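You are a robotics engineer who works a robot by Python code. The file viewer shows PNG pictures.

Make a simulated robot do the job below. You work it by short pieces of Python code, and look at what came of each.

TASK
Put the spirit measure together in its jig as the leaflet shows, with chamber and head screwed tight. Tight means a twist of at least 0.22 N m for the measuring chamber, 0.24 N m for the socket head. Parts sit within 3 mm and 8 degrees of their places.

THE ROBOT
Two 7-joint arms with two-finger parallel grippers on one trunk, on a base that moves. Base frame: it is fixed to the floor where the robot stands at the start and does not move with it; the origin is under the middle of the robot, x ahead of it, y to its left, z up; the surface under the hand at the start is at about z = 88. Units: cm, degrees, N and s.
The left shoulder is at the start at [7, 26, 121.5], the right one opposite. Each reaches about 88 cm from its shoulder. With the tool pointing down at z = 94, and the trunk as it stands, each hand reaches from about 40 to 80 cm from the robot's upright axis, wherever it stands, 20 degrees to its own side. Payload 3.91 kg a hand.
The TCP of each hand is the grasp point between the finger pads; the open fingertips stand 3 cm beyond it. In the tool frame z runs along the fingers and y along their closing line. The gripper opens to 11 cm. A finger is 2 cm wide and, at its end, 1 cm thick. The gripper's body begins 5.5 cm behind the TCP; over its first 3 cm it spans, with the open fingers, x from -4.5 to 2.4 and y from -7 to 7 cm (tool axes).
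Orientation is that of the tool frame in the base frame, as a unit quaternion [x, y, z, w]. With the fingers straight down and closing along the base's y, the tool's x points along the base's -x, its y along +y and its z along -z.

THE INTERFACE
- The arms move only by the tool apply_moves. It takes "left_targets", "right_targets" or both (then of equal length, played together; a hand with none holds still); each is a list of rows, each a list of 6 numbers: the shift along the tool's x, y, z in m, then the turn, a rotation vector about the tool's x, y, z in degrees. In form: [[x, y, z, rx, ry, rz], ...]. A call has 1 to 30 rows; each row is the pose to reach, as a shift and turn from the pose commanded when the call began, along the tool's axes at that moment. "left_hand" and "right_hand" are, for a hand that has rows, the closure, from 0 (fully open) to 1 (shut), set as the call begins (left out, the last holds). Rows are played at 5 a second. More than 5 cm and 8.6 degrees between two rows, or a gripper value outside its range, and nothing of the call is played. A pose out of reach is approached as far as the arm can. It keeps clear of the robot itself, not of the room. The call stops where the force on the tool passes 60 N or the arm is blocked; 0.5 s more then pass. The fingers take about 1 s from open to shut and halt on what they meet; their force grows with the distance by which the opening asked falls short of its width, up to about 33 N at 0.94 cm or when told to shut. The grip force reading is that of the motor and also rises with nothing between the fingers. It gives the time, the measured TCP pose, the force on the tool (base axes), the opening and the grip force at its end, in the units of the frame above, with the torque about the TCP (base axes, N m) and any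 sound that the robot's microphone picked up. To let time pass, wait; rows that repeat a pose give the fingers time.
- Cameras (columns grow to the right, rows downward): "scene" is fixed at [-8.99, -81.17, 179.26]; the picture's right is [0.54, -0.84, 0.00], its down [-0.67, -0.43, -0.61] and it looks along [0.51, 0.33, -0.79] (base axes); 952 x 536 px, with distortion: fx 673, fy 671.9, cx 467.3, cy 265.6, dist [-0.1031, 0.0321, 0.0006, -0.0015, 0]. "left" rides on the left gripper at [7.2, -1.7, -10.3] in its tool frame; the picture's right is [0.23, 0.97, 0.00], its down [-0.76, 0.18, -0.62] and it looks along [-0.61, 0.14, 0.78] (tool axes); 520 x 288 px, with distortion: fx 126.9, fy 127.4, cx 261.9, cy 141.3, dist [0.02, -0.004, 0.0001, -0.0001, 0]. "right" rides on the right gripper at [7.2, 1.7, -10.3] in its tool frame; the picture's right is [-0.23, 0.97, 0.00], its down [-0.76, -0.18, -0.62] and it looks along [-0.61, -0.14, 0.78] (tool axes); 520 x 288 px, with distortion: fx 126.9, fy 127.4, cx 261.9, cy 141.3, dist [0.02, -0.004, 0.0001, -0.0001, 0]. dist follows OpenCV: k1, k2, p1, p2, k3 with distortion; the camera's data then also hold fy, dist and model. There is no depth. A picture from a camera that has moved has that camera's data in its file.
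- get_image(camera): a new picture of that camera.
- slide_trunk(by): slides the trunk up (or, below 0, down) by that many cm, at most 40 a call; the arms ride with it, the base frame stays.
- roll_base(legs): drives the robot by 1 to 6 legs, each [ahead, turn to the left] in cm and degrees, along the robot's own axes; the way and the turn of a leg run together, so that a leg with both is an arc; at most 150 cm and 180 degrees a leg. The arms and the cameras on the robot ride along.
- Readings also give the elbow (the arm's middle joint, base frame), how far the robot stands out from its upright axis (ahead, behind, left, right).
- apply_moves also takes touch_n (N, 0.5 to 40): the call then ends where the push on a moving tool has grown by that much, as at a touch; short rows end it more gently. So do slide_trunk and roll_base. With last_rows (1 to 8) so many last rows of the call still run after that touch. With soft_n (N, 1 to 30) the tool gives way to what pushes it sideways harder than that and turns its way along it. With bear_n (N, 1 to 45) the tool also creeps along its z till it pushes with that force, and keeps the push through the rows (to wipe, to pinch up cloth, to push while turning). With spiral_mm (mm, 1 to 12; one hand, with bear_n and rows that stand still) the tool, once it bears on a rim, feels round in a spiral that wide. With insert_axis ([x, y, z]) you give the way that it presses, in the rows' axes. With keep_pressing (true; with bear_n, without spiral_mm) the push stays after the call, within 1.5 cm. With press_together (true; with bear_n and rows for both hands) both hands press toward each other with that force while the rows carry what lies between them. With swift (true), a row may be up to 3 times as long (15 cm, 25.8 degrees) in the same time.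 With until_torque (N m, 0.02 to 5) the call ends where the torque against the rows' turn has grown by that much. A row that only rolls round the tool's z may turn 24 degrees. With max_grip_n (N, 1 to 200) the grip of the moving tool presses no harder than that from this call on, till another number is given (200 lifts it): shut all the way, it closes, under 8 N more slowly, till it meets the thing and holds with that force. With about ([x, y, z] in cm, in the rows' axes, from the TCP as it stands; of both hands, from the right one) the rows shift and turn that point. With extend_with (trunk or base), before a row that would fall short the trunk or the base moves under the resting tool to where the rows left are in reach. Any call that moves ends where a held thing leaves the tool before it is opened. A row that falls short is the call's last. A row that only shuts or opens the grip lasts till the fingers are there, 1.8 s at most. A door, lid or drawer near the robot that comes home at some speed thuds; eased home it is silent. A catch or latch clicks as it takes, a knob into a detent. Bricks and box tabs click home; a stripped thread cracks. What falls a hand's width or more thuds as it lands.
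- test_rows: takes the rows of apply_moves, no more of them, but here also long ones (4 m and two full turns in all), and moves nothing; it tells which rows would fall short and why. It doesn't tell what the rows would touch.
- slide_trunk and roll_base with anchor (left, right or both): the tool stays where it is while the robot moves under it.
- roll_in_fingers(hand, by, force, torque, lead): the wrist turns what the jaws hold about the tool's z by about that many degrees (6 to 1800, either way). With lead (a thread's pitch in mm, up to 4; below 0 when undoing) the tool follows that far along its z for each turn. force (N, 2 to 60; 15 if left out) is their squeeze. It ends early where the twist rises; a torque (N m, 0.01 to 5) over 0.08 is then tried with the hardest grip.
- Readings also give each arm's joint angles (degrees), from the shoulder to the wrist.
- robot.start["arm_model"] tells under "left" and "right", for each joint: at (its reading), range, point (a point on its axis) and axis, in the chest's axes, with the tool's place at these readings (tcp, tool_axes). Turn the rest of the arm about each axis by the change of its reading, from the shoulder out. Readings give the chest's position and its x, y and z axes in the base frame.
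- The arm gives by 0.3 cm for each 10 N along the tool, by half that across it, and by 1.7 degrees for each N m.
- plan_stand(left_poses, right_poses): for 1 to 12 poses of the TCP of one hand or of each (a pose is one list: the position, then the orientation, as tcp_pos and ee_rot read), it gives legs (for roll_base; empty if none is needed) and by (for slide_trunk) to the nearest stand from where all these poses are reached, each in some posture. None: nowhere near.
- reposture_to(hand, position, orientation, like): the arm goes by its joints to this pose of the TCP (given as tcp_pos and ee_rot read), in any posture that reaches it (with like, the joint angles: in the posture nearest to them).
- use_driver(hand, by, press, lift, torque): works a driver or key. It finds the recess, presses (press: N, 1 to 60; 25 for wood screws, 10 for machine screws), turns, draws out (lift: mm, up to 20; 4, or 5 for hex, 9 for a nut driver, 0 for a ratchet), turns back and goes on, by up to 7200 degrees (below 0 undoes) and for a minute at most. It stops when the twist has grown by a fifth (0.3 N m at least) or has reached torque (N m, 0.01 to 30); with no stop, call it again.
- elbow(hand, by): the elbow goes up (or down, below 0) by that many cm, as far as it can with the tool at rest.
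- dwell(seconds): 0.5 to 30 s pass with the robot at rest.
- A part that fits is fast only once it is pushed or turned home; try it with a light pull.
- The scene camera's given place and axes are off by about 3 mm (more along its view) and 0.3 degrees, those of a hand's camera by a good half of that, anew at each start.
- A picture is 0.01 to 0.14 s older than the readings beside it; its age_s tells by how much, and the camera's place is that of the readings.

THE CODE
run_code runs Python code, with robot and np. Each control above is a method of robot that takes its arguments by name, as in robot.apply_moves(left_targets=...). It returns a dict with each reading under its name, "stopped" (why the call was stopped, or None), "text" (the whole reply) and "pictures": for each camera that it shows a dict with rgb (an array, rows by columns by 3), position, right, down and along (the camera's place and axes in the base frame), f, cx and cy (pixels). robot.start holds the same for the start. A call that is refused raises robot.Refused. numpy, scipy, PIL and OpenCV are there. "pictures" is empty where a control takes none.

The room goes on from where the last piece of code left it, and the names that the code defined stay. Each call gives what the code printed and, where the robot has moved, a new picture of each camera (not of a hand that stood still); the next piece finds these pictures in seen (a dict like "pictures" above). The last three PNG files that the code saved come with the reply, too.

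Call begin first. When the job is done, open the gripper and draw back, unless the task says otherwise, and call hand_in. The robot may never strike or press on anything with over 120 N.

Request:
begin()

```text
The code runs in /workdir/runs/start0.
clock: 0.0
left_tcp_pos: [30.94, -6.41, 123.1]
left_ee_rot: [0.0, 1.0, 0.0, -0.001]
left_ft_force: [0.0, -0.9, -0.6]
left_moment: [-0.01, 0.02, -0.01]
left_grip_width: 11.01
left_grip_force: 0.1
left_joint angles: [137.9, -5.7, -83.0, 104.7, -75.1, 45.7, -150.1]
left_elbow: [31.96, 19.32, 149.6]
right_tcp_pos: [42.25, -47.32, 115.29]
right_ee_rot: [0.0, 1.0, -0.001, -0.001]
right_ft_force: [0.2, 0.2, -1.1]
right_moment: [0.02, -0.03, 0.02]
right_grip_width: 10.98
right_grip_force: 0.0
right_joint angles: [-18.9, 132.6, 20.3, 110.9, -69.5, 35.2, 132.3]
right_elbow: [18.02, -53.14, 145.48]
trunk travel left (down, up): [-72.5, 21.5]
robot x, y, heading: [0.22, -0.65, 0.2]
stands out: [47.6, 28.4, 32.3, 61.5]
chest position: [0.06, -0.05, 121.53]
chest axes: [[1.0, 0.0, -0.0001], [0.0, 1.0, 0.0002], [0.0001, -0.0002, 1.0]]
at 0 s; pictures: scene, right, left
```

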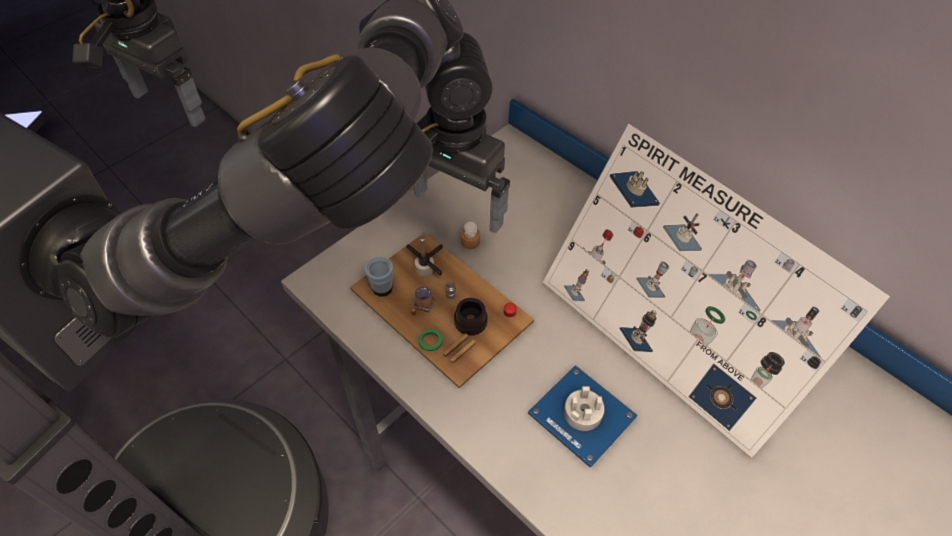

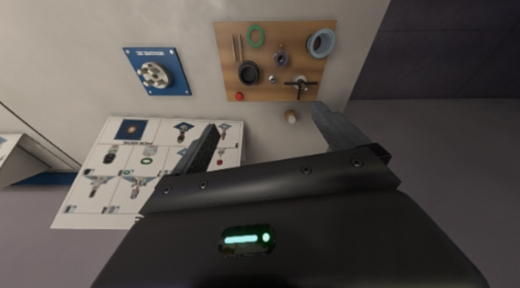

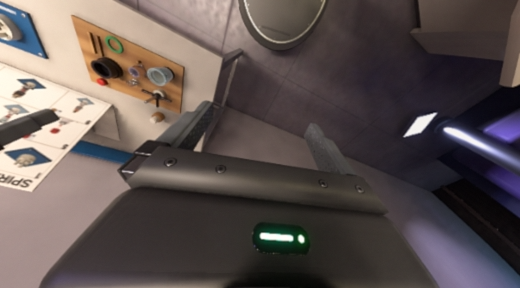

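```python
from PIL import Image
import os
print(os.getcwd())
print(robot.start.keys())
P=robot.start['pictures']
for k,v in P.items():
    print(k,{a:(b if a!='rgb' else b.shape) for a,b in v.items()})
print(robot.start['arm_model'])
def crop(img,box,s,name):
    im=Image.fromarray(img).crop(box)
    im=im.resize((int(im.width*s),int(im.height*s)),Image.LANCZOS); im.save(name)
crop(P['scene']['rgb'],(530,110,900,470),3.5,'a.png')
crop(P['scene']['rgb'],(340,200,650,480),4,'b.png')
```

```text
/workdir/runs/start0
dict_keys(['stopped', 'text', 'clock', 'left_tcp_pos', 'left_ee_rot', 'left_ft_force', 'left_moment', 'left_grip_width', 'left_grip_force', 'left_joint angles', 'left_elbow', 'right_tcp_pos', 'right_ee_rot', 'right_ft_force', 'right_moment', 'right_grip_width', 'right_grip_force', 'right_joint angles', 'right_elbow', 'trunk travel left (down, up)', 'robot x, y, heading', 'stands out', 'chest position', 'chest axes', 'pictures', 'arm_model'])
scene {'position': array([ -8.99, -81.17, 179.26]), 'right': array([ 0.538, -0.843,  0.   ]), 'down': array([-0.6699, -0.4275, -0.607 ]), 'along': array([ 0.5116,  0.3265, -0.7947]), 'f': 673.0, 'cx': 467.3, 'cy': 265.6, 'fy': 671.9, 'dist': array([-0.1031,  0.0321,  0.0006, -0.0015,  0.    ]), 'model': 'radial', 'age_s': 0.112, 'rgb': (536, 952, 3)}
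right {'position': array([ 35.01, -45.47, 125.77]), 'right': array([ 2.282e-01,  9.736e-01, -3.000e-04]), 'down': array([ 0.7622, -0.1784,  0.6224]), 'along': array([ 0.6058, -0.1422, -0.7828]), 'f': 126.9, 'cx': 261.9, 'cy': 141.3, 'fy': 127.4, 'dist': array([ 0.02  , -0.004 ,  0.0001, -0.0001,  0.    ]), 'model': 'radial', 'age_s': 0.041, 'rgb': (288, 520, 3)}
left {'position': array([ 23.62,  -8.02, 133.29]), 'right': array([-0.2266,  0.974 ,  0.0017]), 'down': array([0.7618, 0.1762, 0.6234]), 'along': array([ 0.6069,  0.1425, -0.7819]), 'f': 126.9, 'cx': 261.9, 'cy': 141.3, 'fy': 127.4, 'dist': array([ 0.02  , -0.004 ,  0.0001, -0.0001,  0.    ]), 'model': 'radial', 'age_s': 0.035, 'rgb': (288, 520, 3)}
{'left': {'at': [137.85, -5.71, -83.05, 104.74, -75.06, 45.7, -150.15], 'range': [[-66.0, 170.0], [-23.0, 147.0], [-147.0, 147.0], [2.0, 144.0], [-84.0, 84.0], [-115.0, 115.0], [-172.0, 172.0]], 'point': [[6.98, 18.81, 0.0], [6.98, 26.04, 0.0], [14.56, 24.92, 8.38], [31.76, 19.22, 27.95], [26.2, -3.44, 25.99], [31.01, -6.2, 20.58], [31.01, -6.2, 15.08]], 'axis': [[0.0, -1.0, 0.0002], [-0.7415, 0.0002, 0.6709], [-0.6676, 0.0994, -0.7379], [0.728, -0.1206, -0.6749], [-0.6059, 0.3474, -0.7157], [0.4976, 0.8674, -0.0003], [0.0002, 0.0002, 1.0]], 'slides': [False, False, False, False, False, False, False], 'tcp': [31.01, -6.2, 1.58], 'tool_axes': [[-1.0, -0.0002, 0.0002], [-0.0002, 1.0, -0.0002], [-0.0002, -0.0002, -1.0]]}, 'right': {'at': [-18.85, 132.59, 20.32, 110.89, -69.55, 35.22, 132.33], 'range': [[-66.0, 170.0], [-23.0, 147.0], [-147.0, 147.0], [2.0, 144.0], [-84.0, 84.0], [-115.0, 115.0], [-172.0, 172.0]], 'point': [[6.98, -18.75, 0.01], [6.98, -25.99, 0.01], [9.47, -34.34, 7.29], [18.27, -53.11, 24.07], [39.2, -43.79, 19.23], [42.21, -47.1, 12.9], [42.21, -47.1,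 7.4]], 'axis': [[0.0, -1.0, 0.0002], [-0.9464, 0.0001, 0.323], [0.2186, -0.736, 0.6407], [-0.1057, 0.6348, 0.7654], [0.5501, -0.6039, 0.5768], [0.7392, 0.6735, 0.0], [0.0002, -0.0001, -1.0]], 'slides': [False, False, False, False, False, False, False], 'tcp': [42.21, -47.1, -6.1], 'tool_axes': [[-1.0, 0.0, -0.0002], [0.0, 1.0, -0.0001], [0.0002, -0.0001, -1.0]]}}
at 0 s; pictures: a.png, b.png
```

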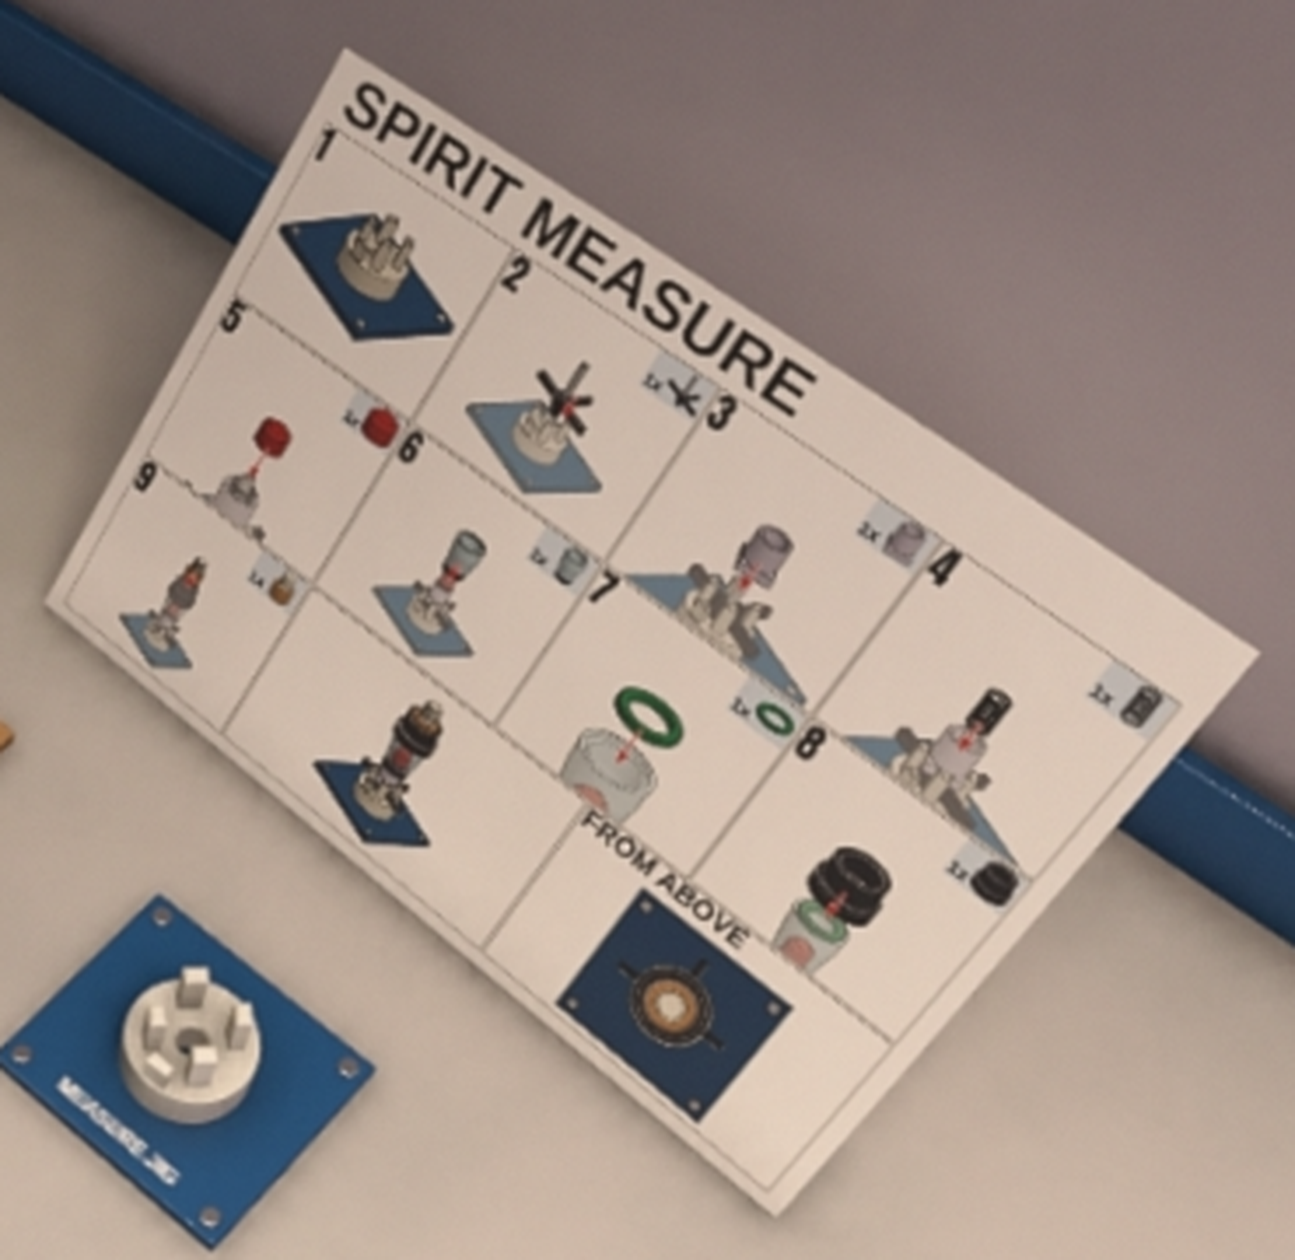

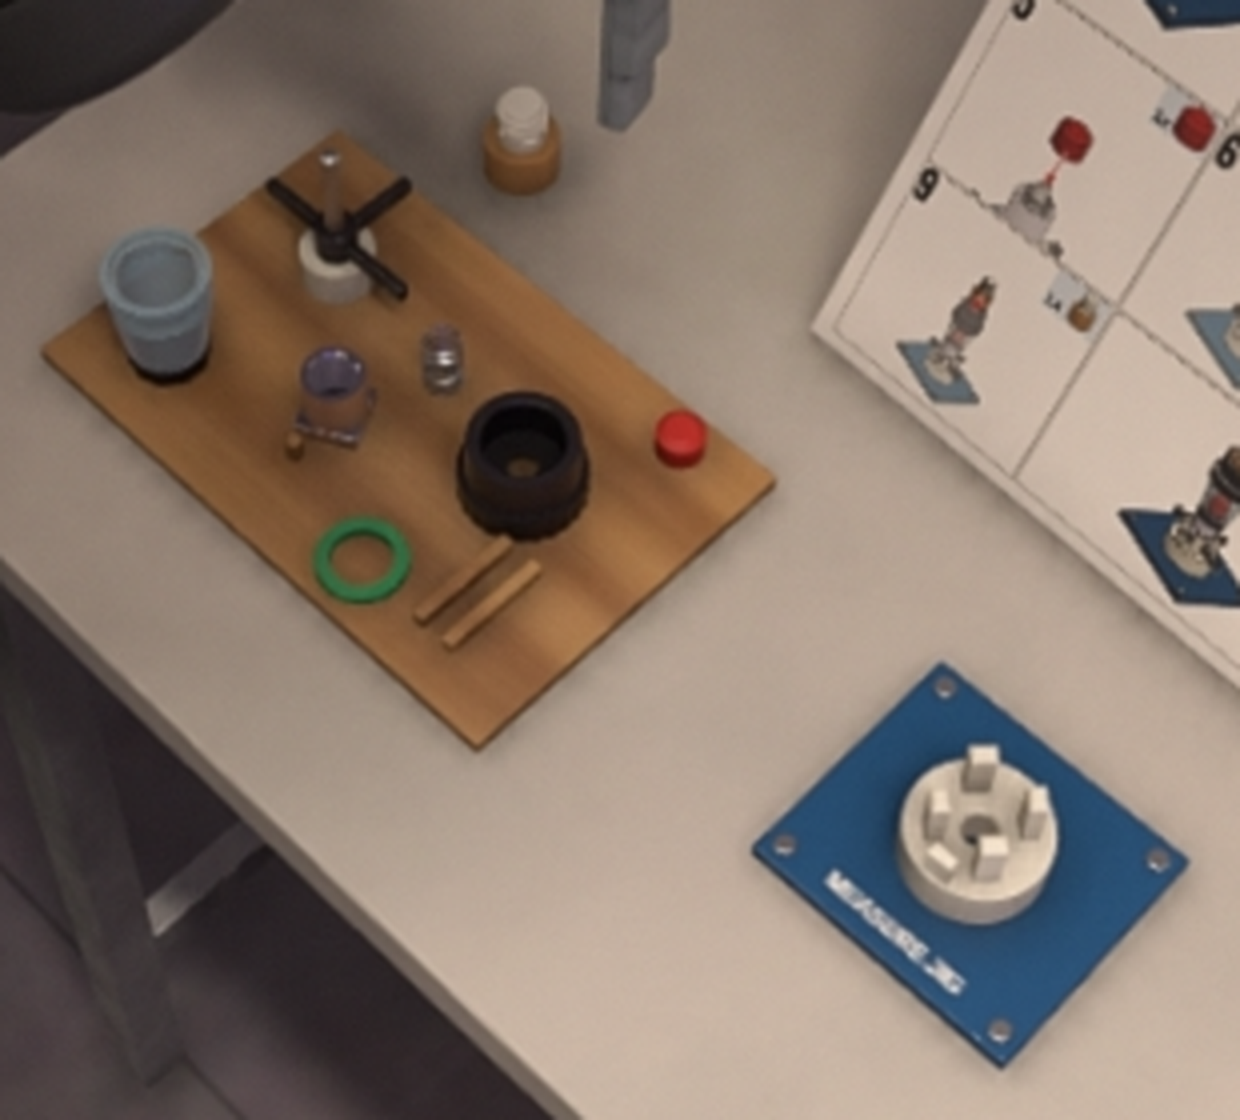

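```python
import cv2
from scipy.spatial.transform import Rotation as Rot
np.set_printoptions(precision=3,suppress=True,linewidth=150)
def KM(p): return np.array([[p['f'],0,p['cx']],[0,p.get('fy',p['f']),p['cy']],[0,0,1.]])
def RM(p):
    R=np.array([p['right'],p['down'],p['along']],float)
    u,s,vt=np.linalg.svd(R); return u@vt
def ray(p,uv):
    n=cv2.undistortPointsIter(np.array(uv,float).reshape(-1,1,2),KM(p),np.array(p['dist'],float),None,None,(3,50,1e-9)).reshape(-1,2)
    d=np.c_[n,np.ones(len(n))]@RM(p)
    d/=np.linalg.norm(d,axis=1)[:,None]
    return d[0] if np.ndim(uv)==1 else d
def onz(p,uv,z):
    d=ray(p,uv); o=np.array(p['position'],float)
    t=(z-o[2])/d[...,2]
    return o+d*(t[...,None] if np.ndim(t) else t)
def proj(p,X):
    X=np.array(X,float); Y=(X.reshape(-1,3)-p['position'])@RM(p).T
    uv=cv2.projectPoints(Y.reshape(-1,1,3),np.zeros(3),np.zeros(3),KM(p),np.array(p['dist'],float))[0].reshape(-1,2)
    return uv[0] if X.ndim==1 else uv
def tri(obs):
    A=np.zeros((3,3));b=np.zeros(3)
    for p,uv in obs:
        d=ray(p,uv);M=np.eye(3)-np.outer(d,d);A+=M;b+=M@np.array(p['position'])
    X=np.linalg.solve(A,b)
    return X,[ (proj(p,X)-uv).round(1) for p,uv in obs]
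S0=P['scene']
def b2(u,v): return (340+u/4-0.375,200+v/4-0.375)
for n,uv in dict(tray1=(45,352),tray2=(338,130),tray3=(775,482),tray4=(477,747),jig1=(941,662),jig2=(1189,860),jig3=(1003,1067),jig4=(753,852),ring=(362,560),red=(681,445),head=(523,480),cork=(522,170),spring=(442,378),body=(335,415),chamber=(170,358),star=(338,280)).items():
    print(n,onz(S0,b2(*uv),88.5))
def a2(u,v): return (530+u/3.5-0.36,110+v/3.5-0.36)
cs=[a2(346,47),a2(1260,654),a2(777,1217),a2(46,601)]
for c in cs: print(onz(S0,c,88))
# rectify
n=cv2.undistortPoints(np.array(cs).reshape(-1,1,2),KM(S0),S0['dist']).reshape(-1,2)
W,H=1500,1100
Hm=cv2.getPerspectiveTransform(np.float32([[0,0],[W,0],[W,H],[0,H]]),np.float32(n))
g=np.stack(np.meshgrid(np.arange(W),np.arange(H)),-1).reshape(-1,1,2).astype(np.float64)
q=cv2.perspectiveTransform(g,Hm).reshape(-1,2)
uv=cv2.projectPoints(np.c_[q,np.ones(len(q))].reshape(-1,1,3),np.zeros(3),np.zeros(3),KM(S0),S0['dist'])[0].reshape(H,W,2).astype(np.float32)
leafmap=uv
Image.fromarray(cv2.remap(S0['rgb'],uv[...,0],uv[...,1],cv2.INTER_LANCZOS4)).save('a.png')
crop(P['right']['rgb'],(110,10,350,140),5,'b.png')
```

```text
tray1 [ 35.169 -30.071  88.5  ]
tray2 [ 51.622 -33.449  88.5  ]
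tray3 [ 45.863 -58.714  88.5  ]
tray4 [ 29.572 -55.07   88.5  ]
jig1 [ 42.119 -68.107  88.5  ]
jig2 [ 39.621 -79.662  88.5  ]
jig3 [ 28.924 -77.378  88.5  ]
jig4 [ 31.388 -65.91   88.5  ]
ring [ 33.987 -46.834  88.5  ]
red [ 45.374 -54.636  88.5  ]
head [ 40.527 -50.153  88.5  ]
cork [ 54.057 -41.518  88.5  ]
spring [ 42.943 -44.678  88.5  ]
body [ 39.064 -42.021  88.5  ]
chamber [ 37.727 -34.637  88.5  ]
star [ 44.797 -38.19   88.5  ]
[ 98.952 -51.787  88.   ]
[  83.184 -108.389   88.   ]
[ 42.531 -96.662  88.   ]
[ 53.775 -56.151  88.   ]
at 0 s; pictures: a.png, b.png
```

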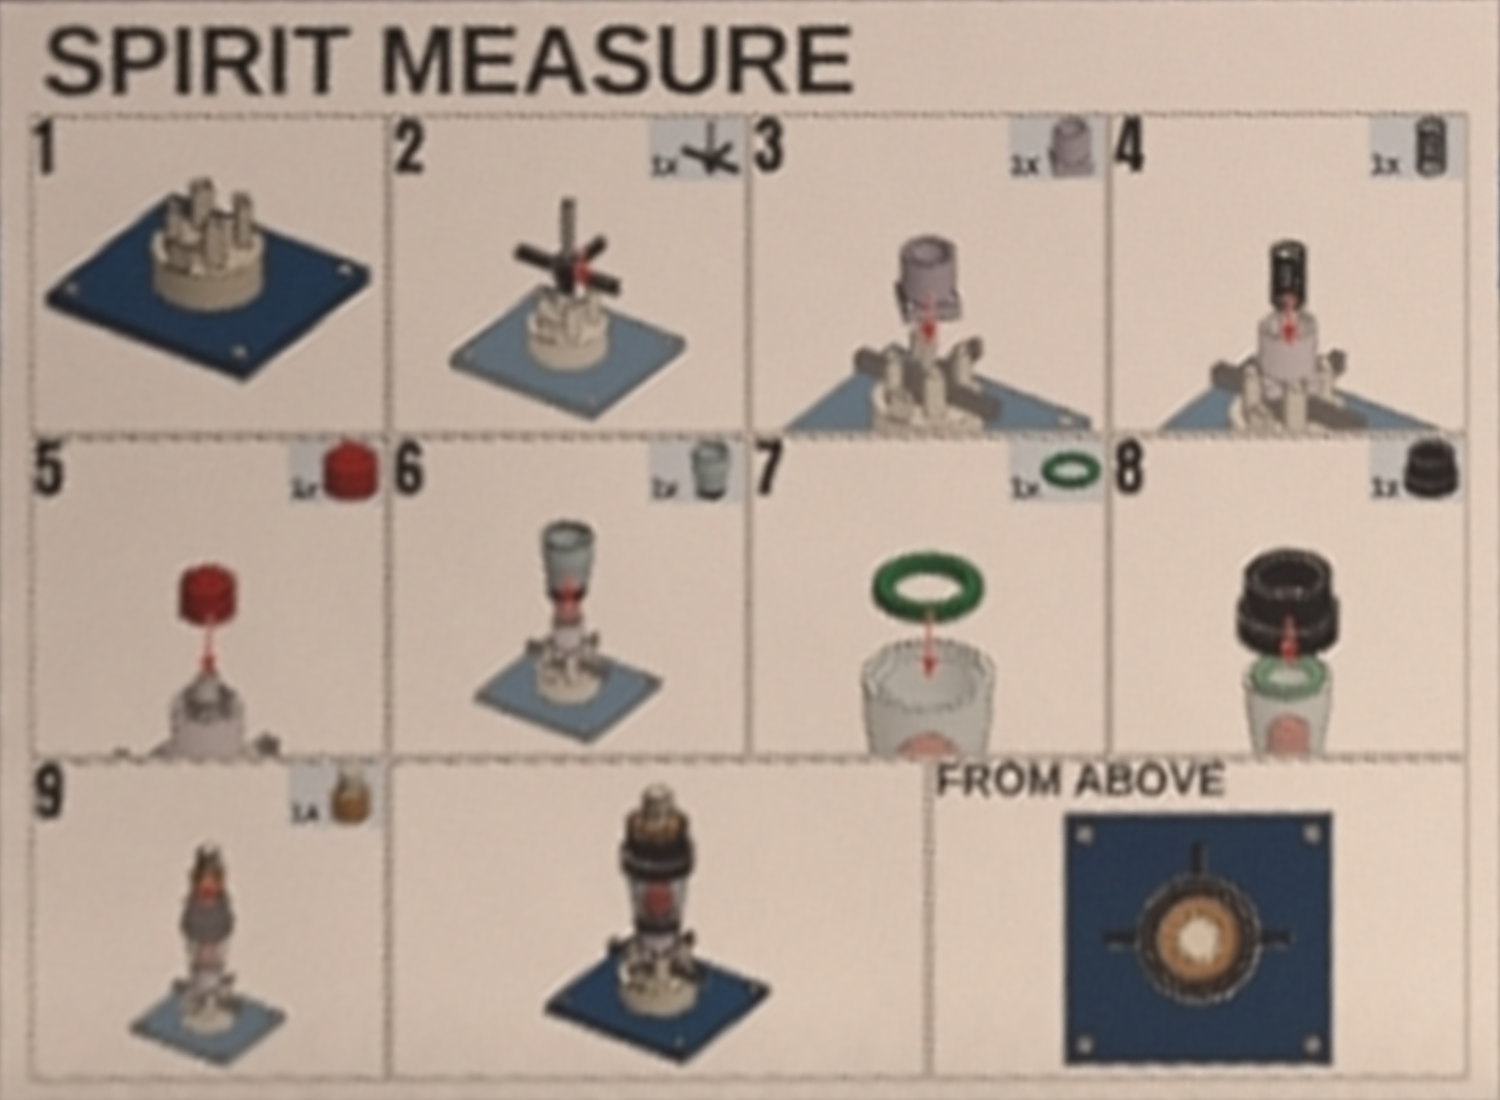

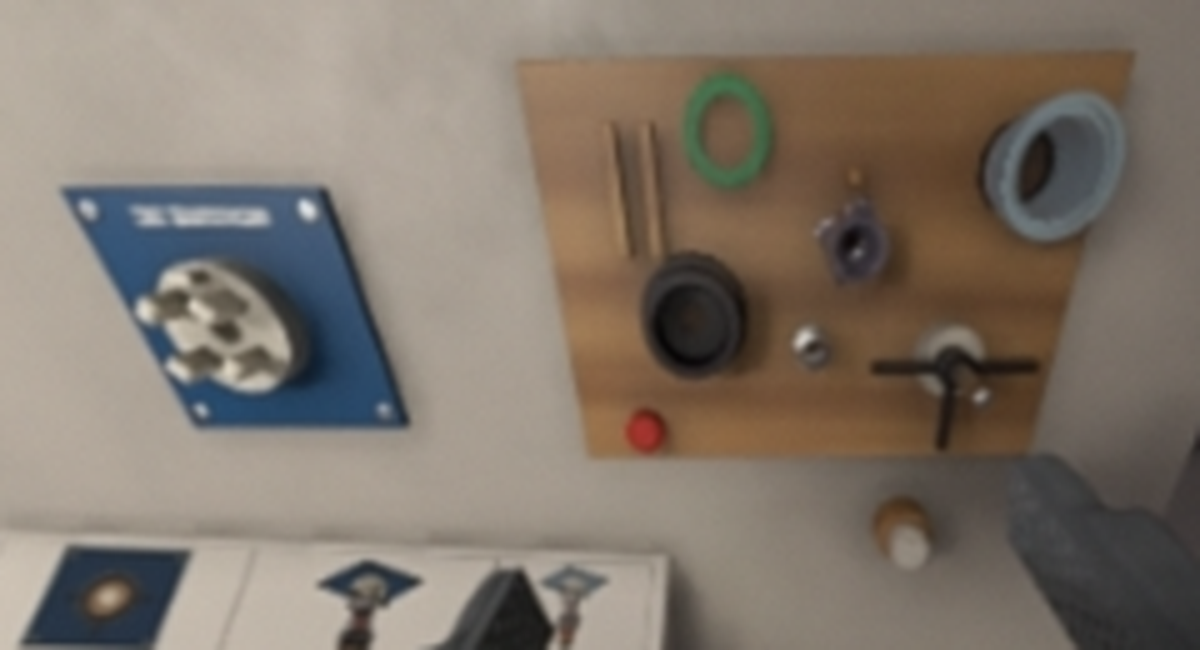

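```python
from scipy.spatial.transform import Slerp
R0=np.diag([-1.,1,-1])
def Rz(a): return Rot.from_euler('z',a,degrees=True).as_matrix()
def Ry(a): return Rot.from_euler('y',a,degrees=True).as_matrix()
def Rx(a): return Rot.from_euler('x',a,degrees=True).as_matrix()
def RY(yaw,pitch=0,roll=0): return Rz(yaw)@Ry(-pitch)@Rx(roll)@R0   # pitch>0: fingers point forward
last=dict(robot.start)
def upd(r):
    global last
    last={**last,**r}; return r
def pose(h='right',r=None):
    r=r or last
    return np.array(r[h+'_tcp_pos'],float),Rot.from_quat(r[h+'_ee_rot']).as_matrix()
def yawof(R): 
    return np.degrees(np.arctan2(-R[0,1],R[1,1]))
def st(r=None,h='right'):
    r=r or last
    p,R=pose(h,r)
    print(f"t={r['clock']} p={p} yaw={yawof(R):.1f} z={R[:,2]} F={r[h+'_ft_force']} M={r[h+'_moment']} w={r[h+'_grip_width']} gf={r[h+'_grip_force']} stop={r['stopped']}")
def rows_to(p,R,h='right',step=3.,astep=6.,frm=None):
    p0,Ra=frm or pose(h)
    d=Ra.T@(np.array(p,float)-p0); rv=Rot.from_matrix(Ra.T@R).as_rotvec(degrees=True)
    n=int(max(1,np.ceil(np.linalg.norm(d)/step),np.ceil(np.linalg.norm(rv)/astep)))
    return [list(np.r_[d/100*(i+1)/n,rv*(i+1)/n]) for i in range(n)]
def mv(rows,h='right',grip=None,**kw):
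    a={h+'_targets':[list(map(float,x)) for x in rows]}
    if grip is not None: a[h+'_hand']=float(grip)
    return upd(robot.apply_moves(**a,**kw))
def goto(p,R=None,h='right',step=3.,astep=6.,grip=None,quiet=False,**kw):
    if R is None: R=pose(h)[1]
    for k in range(6):
        rows=rows_to(p,R,h,step,astep)
        r=mv(rows[:30],h,grip,**kw)
        if r['stopped'] or len(rows)<=30: break
    if not quiet: st(r,h)
    return r
def test(p,R,h='right'):
    rows=rows_to(p,R,h,step=10,astep=20)
    return robot.test_rows(**{h+'_targets':[list(map(float,x)) for x in rows]})
shots={}
def shot(name,cam='right'):
    r=robot.get_image(camera=cam); p=r['pictures'][cam]
    p=dict(p)
    if cam!='scene':
        rr=r if cam+'_tcp_pos' in r else last
        p['tcp']=pose(cam,rr)
    p['cam']=cam
    shots[name]=p; return p
def big(p,name,box=None,s=3):
    crop(p['rgb'],box or (0,0,p['rgb'].shape[1],p['rgb'].shape[0]),s,name)
def b3(u,v): return (110+u/5-0.4,10+v/5-0.4)
for a,b in [((45,352),(1134,52)),((775,482),(588,458)),((477,747),(517,61)),((945,686),(385,411)),((1158,859),(201,411)),((1000,1029),(88,210)),((785,845),(308,209)),((330,159),(981,397)),((522,103),(910,549)),((681,433),(645,431))]:
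    print(tri([(S0,b2(*a)),(P['right'],b3(*b))]))
print(test([44,-47,104],RY(-12))['text'])
r=goto([44,-46,104],RY(-12)); print(r['text'])
p=shot('t1'); big(p,'a.png',(100,0,420,180),4.5)
```

```text
(array([ 35.753, -29.152,  87.271]), [array([-1.1, -0.5]), array([-1.1,  0.6])])
(array([ 46.359, -58.762,  88.282]), [array([ 1.7, -1.3]), array([ 0.1, -1.2])])
(array([ 29.82 , -55.021,  88.088]), [array([ 0.6, -0.1]), array([ 0.2, -0.5])])
(array([ 41.329, -68.796,  88.696]), [array([ 0.8, -0.6]), array([ 0. , -0.6])])
(array([ 39.058, -78.731,  88.788]), [array([ 0.8, -0.7]), array([-0. , -0.6])])
(array([ 30.114, -76.753,  88.857]), [array([ 1. , -0.6]), array([-0. , -0.8])])
(array([ 32.325, -66.861,  88.639]), [array([ 0.9, -0.4]), array([ 0.1, -0.7])])
(array([ 46.086, -37.432,  94.75 ]), [array([ 0.7, -0.1]), array([ 0.4, -0.5])])
(array([ 55.003, -41.017,  91.87 ]), [array([ 0.5, -0.5]), array([ 0.1, -0.4])])
(array([ 45.456, -54.676,  89.454]), [array([ 0.8, -0.5]), array([ 0.1, -0.5])])
every row is in reach
t=1.5 p=[ 43.91 -45.8  104.24] yaw=-12.2 z=[-0.002  0.004 -1.   ] F=[0.9, -0.2, -0.4] M=[0.01, -0.01, -0.04] w=10.98 gf=0.0 stop=None
clock: 1.5
left_tcp_pos: [30.93, -6.36, 123.04]
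left_ee_rot: [0.0, 1.0, 0.0, -0.001]
left_ft_force: [-0.8, 0.9, 0.1]
left_moment: [-0.02, 0.0, -0.01]
left_grip_width: 11.01
left_grip_force: 0.1
left_joint angles: [137.9, -5.8, -83.1, 104.7, -75.1, 45.7, -150.2]
left_elbow: [31.86, 18.99, 149.27]
right_tcp_pos: [43.91, -45.8, 104.24]
right_ee_rot: [0.106, 0.994, 0.002, -0.001]
right_ft_force: [0.9, -0.2, -0.4]
right_moment: [0.01, -0.01, -0.04]
right_grip_width: 10.98
right_grip_force: 0.0
right_joint angles: [-34.7, 128.9, 22.4, 114.3, -59.7, 20.9, 151.5]
right_elbow: [23.48, -54.77, 140.07]
right joints allow a turn about the tool's z of: [20.0, -330.0]
trunk travel left (down, up): [-72.5, 21.5]
robot x, y, heading: [0.22, -0.65, 0.2]
stands out: [49.3, 28.4, 32.3, 63.1]
chest position: [-0.11, -0.04, 121.53]
chest axes: [[1.0, 0.0, 0.0005], [0.0, 1.0, 0.0], [-0.0005, 0.0, 1.0]]
at 2 s; pictures: scene, right, a.png
```

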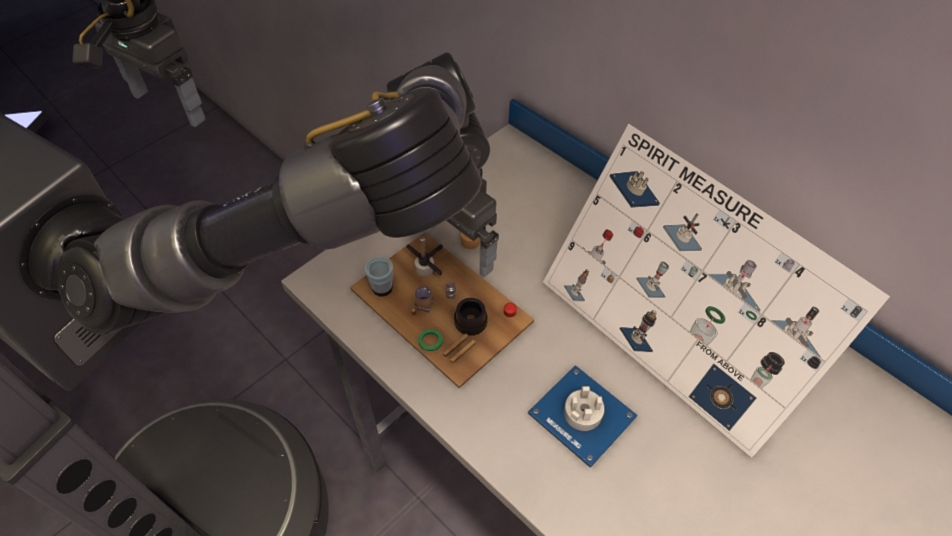

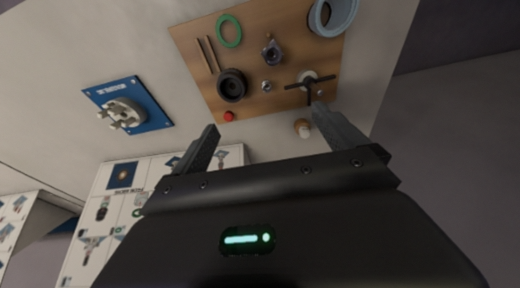

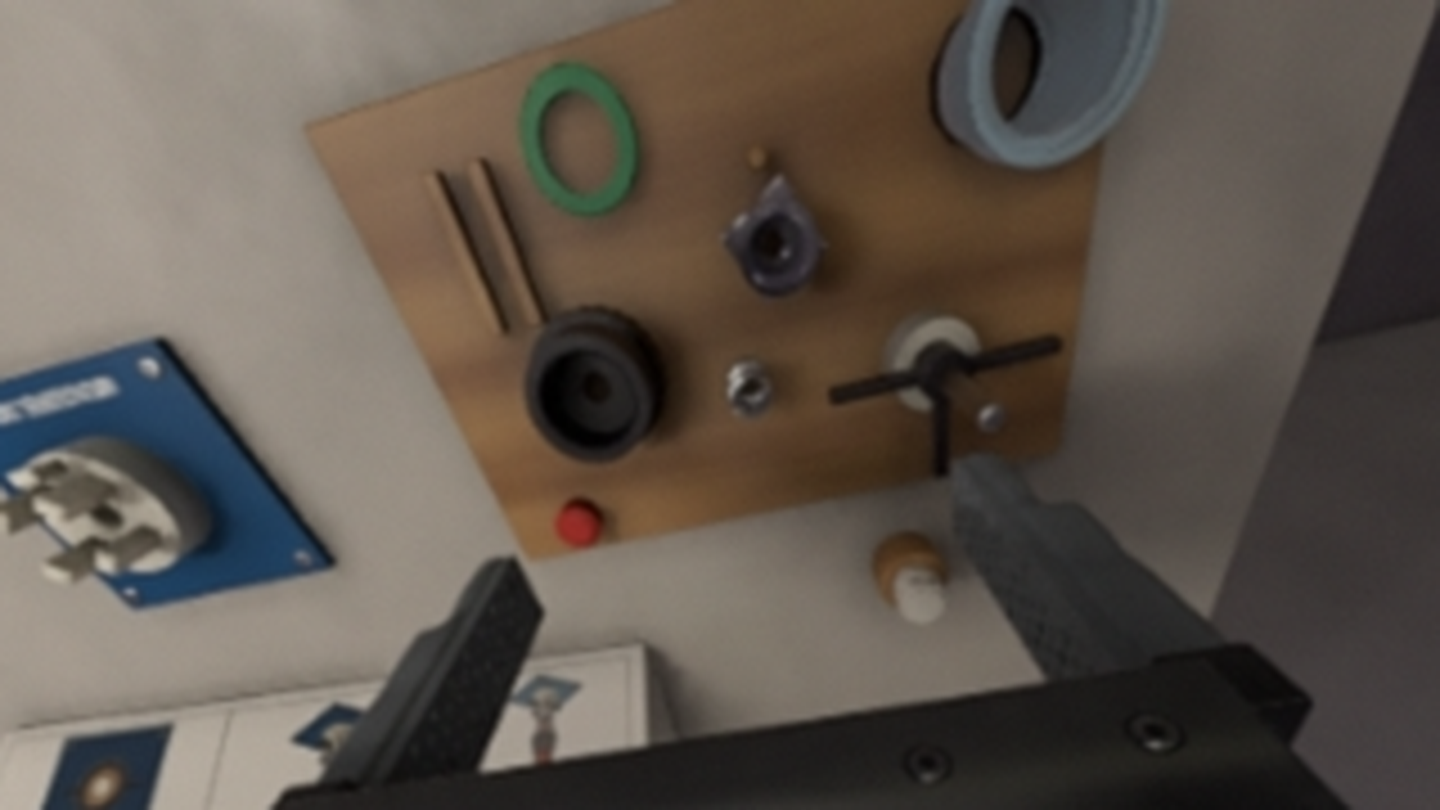

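```python
r=goto([42,-55,108],RY(-5))
print(test([36,-74,108],RY(-10))['text'])
r=goto([36,-74,108],RY(-10)); print(r['right_joint angles'])
p=shot('j1'); big(p,'a.png',None,3)
```

```text
t=3.0 p=[ 42.15 -54.99 107.71] yaw=-4.9 z=[ 0.002  0.002 -1.   ] F=[-1.3, -0.3, 1.0] M=[0.01, 0.02, 0.0] w=10.98 gf=0.0 stop=None
every row is in reach
t=5.0 p=[ 36.02 -74.09 108.32] yaw=-9.8 z=[ 0.004 -0.002 -1.   ] F=[0.3, 0.2, 1.0] M=[-0.03, -0.02, -0.02] w=10.98 gf=0.1 stop=None
[-19.6, 121.1, -10.6, 72.1, -67.0, 37.6, 92.4]
at 5 s; pictures: scene, right, a.png
```

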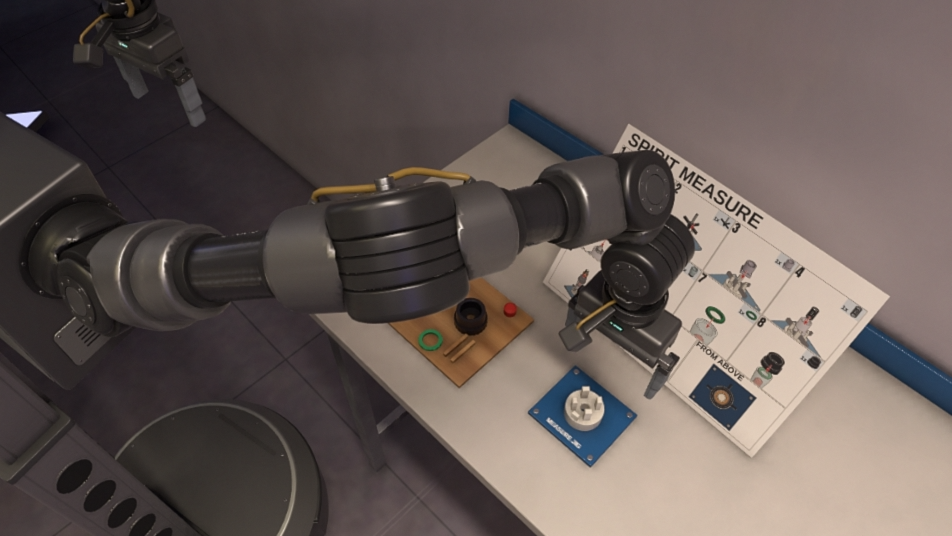

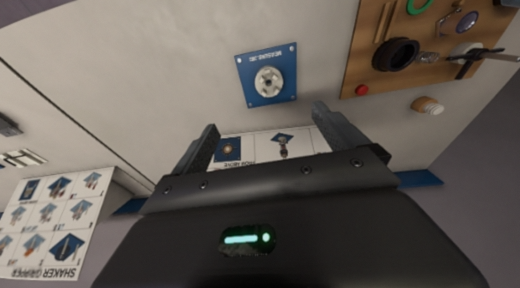

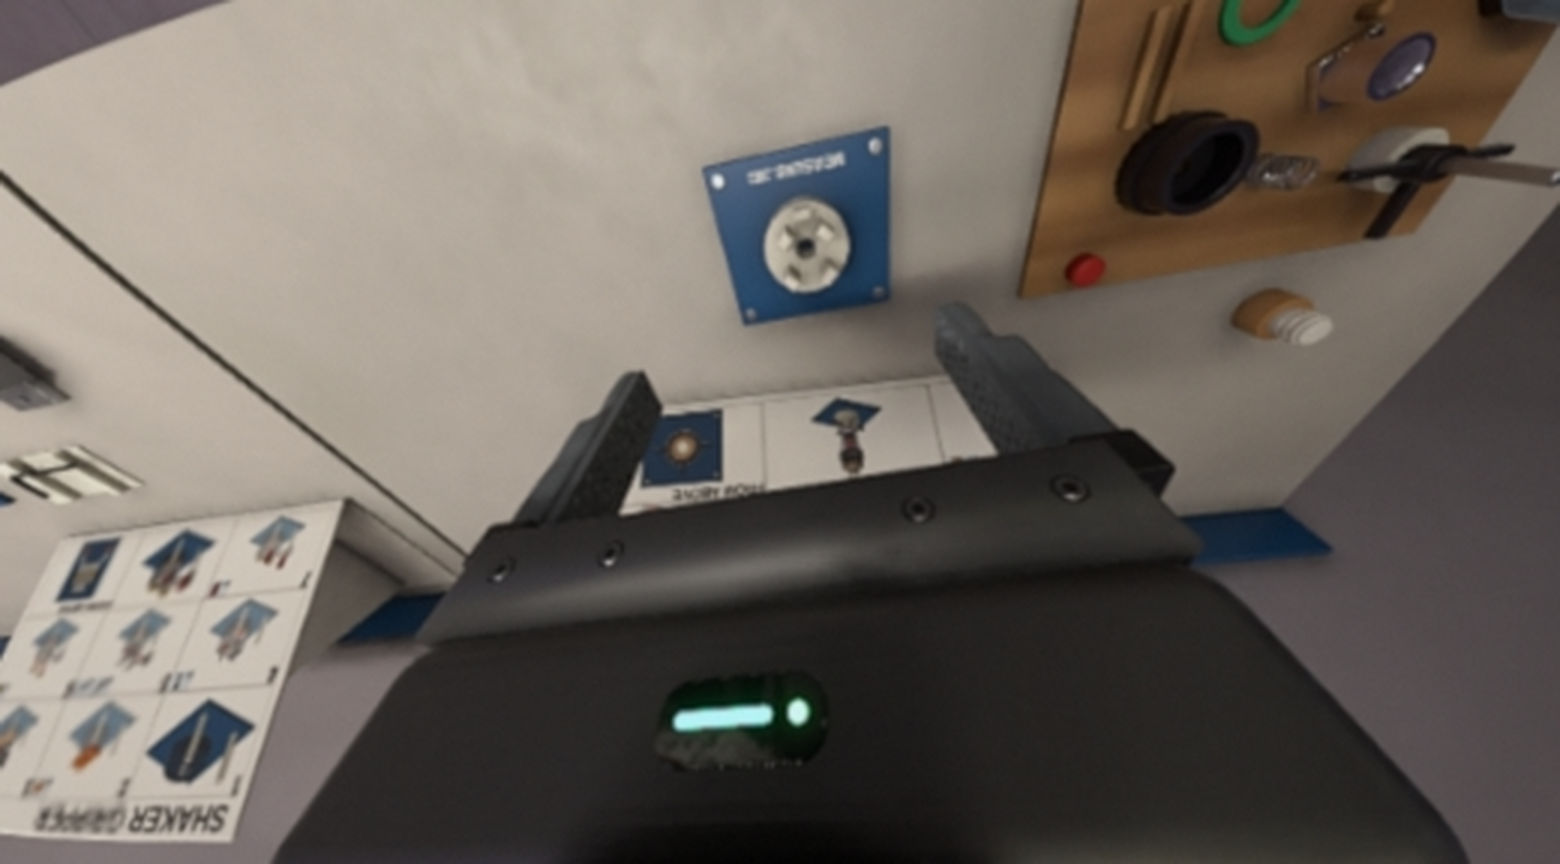

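```python
def camtool(p):
    tp,tR=p['tcp']
    return tR.T@(p['position']-tp), RM(p)@tR
P['right']['tcp']=pose('right',robot.start)
for p in [P['right'],shots['t1'],shots['j1']]:
    a,b=camtool(p); print(p['position'],p['tcp'][0],a,b.ravel())
r=robot.get_image(camera='right'); print(r.keys()); print(r['text'])
log=[]
for d in [(0,0,0),(0,0,0.02),(0,0,-0.02),(0,0,0.02),(0,0,-0.02),(0.02,0,0),(-0.02,0,0),(0,0,0)]:
    r=mv([list(d)+[0,0,0]]*3)
    pp=r['pictures'].get('right')
    print(d,r['right_tcp_pos'],r['right_ee_rot'],None if pp is None else (pp['position'],pp['along']),r['right_joint angles'],r['chest position'],r['right_ft_force'],r['right_moment'])
print(r['text'])
```

```text
[ 35.01 -45.47 125.77] [ 42.25 -47.32 115.29] [  7.261   1.829 -10.469] [-0.228  0.974 -0.002 -0.761 -0.18  -0.623 -0.607 -0.141  0.782]
[ 37.03 -42.68 114.56] [ 43.91 -45.8  104.24] [  7.408   1.638 -10.296] [-0.227  0.974  0.001 -0.762 -0.177 -0.623 -0.607 -0.143  0.782]
[ 28.95 -71.16 118.65] [ 36.02 -74.09 108.32] [  7.421   1.673 -10.364] [-0.227  0.974 -0.001 -0.761 -0.178 -0.624 -0.608 -0.141  0.781]
dict_keys(['stopped', 'text', 'taken', 'pictures'])
taken
(0, 0, 0) [36.04, -74.14, 108.36] [0.085, 0.996, -0.001, 0.002] None [-19.7, 121.2, -10.6, 72.0, -67.0, 37.7, 92.3] [0.04, -0.12, 121.63] [1.4, 1.1, -0.7] [-0.02, -0.01, 0.02]
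(0, 0, 0.02) [36.0, -73.97, 106.39] [0.085, 0.996, -0.001, 0.002] None [-20.9, 119.4, -9.7, 72.8, -65.7, 35.5, 93.6] [0.02, -0.05, 121.63] [-0.2, 0.0, -0.4] [-0.01, 0.01, -0.03]
(0, 0, -0.02) [35.95, -74.16, 108.21] [0.085, 0.996, -0.001, 0.002] None [-19.8, 121.1, -10.4, 71.9, -67.1, 37.5, 92.3] [0.04, -0.13, 121.63] [-0.2, 0.0, 0.0] [-0.02, -0.01, 0.01]
(0, 0, 0.02) [36.18, -74.15, 106.22] [0.085, 0.996, -0.001, 0.002] None [-21.0, 119.2, -9.5, 72.8, -65.7, 35.3, 93.5] [0.02, -0.05, 121.63] [-0.2, -0.4, 0.2] [-0.03, 0.04, 0.04]
(0, 0, -0.02) [36.17, -74.09, 108.17] [0.085, 0.996, -0.001, 0.002] None [-20.2, 121.0, -10.1, 71.8, -67.2, 37.5, 92.3] [0.04, -0.12, 121.63] [0.7, -0.1, 0.7] [-0.01, 0.02, 0.01]
(0.02, 0, 0) [34.2, -73.82, 108.2] [0.085, 0.996, -0.001, 0.002] None [-13.4, 119.6, -13.4, 75.6, -69.2, 34.6, 92.0] [0.04, -0.13, 121.63] [0.4, 0.9, 1.1] [0.0, 0.01, 0.05]
(-0.02, 0, 0) [36.09, -74.04, 108.05] [0.085, 0.996, -0.001, 0.002] None [-20.0, 120.8, -9.8, 72.0, -67.5, 37.1, 92.3] [0.06, -0.11, 121.63] [-0.4, -0.8, -0.1] [-0.02, 0.01, -0.04]
(0, 0, 0) [36.1, -74.04, 108.03] [0.085, 0.996, -0.001, 0.002] None [-19.9, 120.8, -9.8, 72.0, -67.5, 37.1, 92.3] [0.07, -0.12, 121.63] [-0.3, 0.3, -0.9] [-0.01, 0.02, 0.02]
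clock: 12.2
left_tcp_pos: [31.15, -6.26, 122.96]
left_ee_rot: [0.0, 1.0, 0.0, -0.001]
left_ft_force: [1.0, -0.5, 0.5]
left_mean force: [-0.02, 0.06, -0.09]
left_moment: [-0.01, 0.0, -0.03]
left_grip_width: 11.01
left_grip_force: 0.1
left_joint angles: [137.7, -5.8, -83.1, 104.9, -75.0, 45.5, -150.0]
left_elbow: [31.92, 19.06, 149.45]
right_tcp_pos: [36.1, -74.04, 108.03]
right_ee_rot: [0.085, 0.996, -0.001, 0.002]
right_ft_force: [-0.3, 0.3, -0.9]
right_mean force: [0.21, -0.08, -0.15]
right_moment: [-0.01, 0.02, 0.02]
right_grip_width: 10.98
right_grip_force: 0.1
right_joint angles: [-19.9, 120.8, -9.8, 72.0, -67.5, 37.1, 92.3]
right_elbow: [16.13, -58.69, 137.97]
right joints allow a turn about the tool's z of: [80.0, -350.0]
trunk travel left (down, up): [-72.5, 21.5]
robot x, y, heading: [0.22, -0.65, 0.2]
stands out: [41.0, 28.4, 32.3, 81.1]
chest position: [0.07, -0.12, 121.63]
chest axes: [[1.0, 0.0, -0.0003], [0.0, 1.0, 0.0003], [0.0003, -0.0003, 1.0]]
at 12 s; pictures: scene
```

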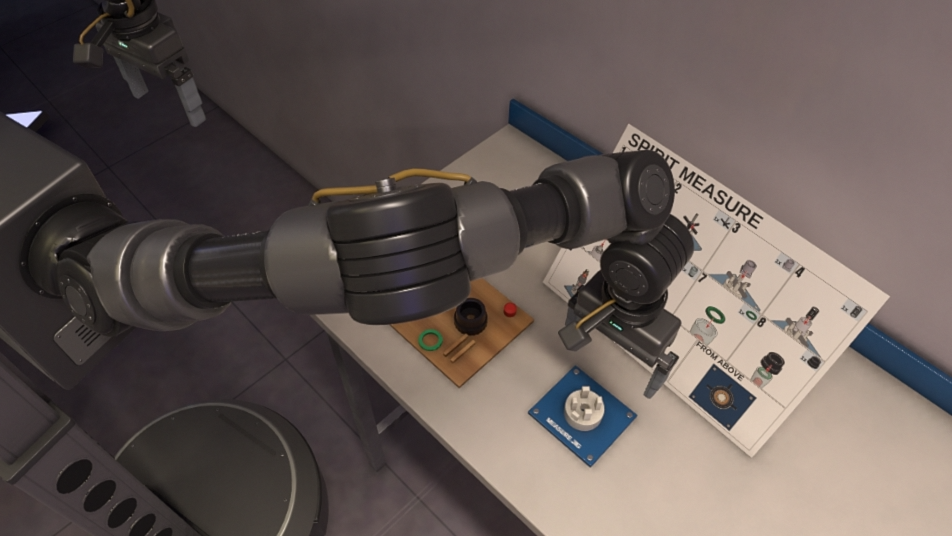

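```python
for d in [(0,0,0),(0,0,0.02),(0,0,-0.02),(0,0,0.02),(0,0,-0.02),(0.02,0,0),(-0.02,0,0),(0,0.02,0),(0,-0.02,0)]:
    r=mv([list(d)+[0,0,0]]*3)
    pp=shot('x')
    print(d,r['right_tcp_pos'],pp['position'],np.array(pp['along'])*10,np.array(pp['right'])*10,camtool(pp)[0])
pp=shot('x');print(pp['position'],pp['along'])
```

```text
(0, 0, 0) [36.08, -74.05, 108.04] [ 29.12 -71.21 118.49] [ 5.767 -2.437 -7.797] [ 3.878  9.217 -0.013] [  7.297   1.602 -10.483]
(0, 0, 0.02) [35.92, -74.13, 105.98] [ 28.98 -71.14 116.46] [ 5.773 -2.443 -7.791] [ 3.874  9.219 -0.02 ] [  7.303   1.753 -10.513]
(0, 0, -0.02) [36.12, -74.1, 108.07] [ 29.12 -71.14 118.44] [ 5.775 -2.426 -7.795] [3.876 9.218 0.002] [  7.357   1.714 -10.404]
(0, 0, 0.02) [36.08, -73.97, 106.25] [ 29.   -71.12 116.53] [ 5.769 -2.437 -7.797] [ 3.872  9.22  -0.017] [  7.418   1.592 -10.314]
(0, 0, -0.02) [35.94, -74.06, 108.22] [ 28.92 -71.15 118.68] [ 5.777 -2.44  -7.789] [ 3.886  9.214 -0.004] [  7.368   1.661 -10.493]
(0.02, 0, 0) [34.18, -73.62, 108.09] [ 27.01 -70.82 118.66] [ 5.774 -2.43  -7.794] [ 3.875  9.219 -0.004] [  7.497   1.527 -10.604]
(-0.02, 0, 0) [35.99, -74.05, 108.22] [ 28.99 -71.24 118.7 ] [ 5.776 -2.432 -7.793] [ 3.878  9.218 -0.002] [  7.331   1.566 -10.513]
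(0, 0.02, 0) [36.34, -72.11, 108.18] [ 29.19 -69.26 118.56] [ 5.769 -2.425 -7.8  ] [3.878 9.218 0.002] [  7.486   1.58  -10.414]
(0, -0.02, 0) [36.08, -74.03, 108.17] [ 29.09 -71.03 118.55] [ 5.77  -2.442 -7.793] [ 3.878  9.217 -0.017] [  7.354   1.755 -10.414]
[ 29.09 -71.03 118.55] [ 0.577 -0.244 -0.779]
at 21 s; pictures: scene
```

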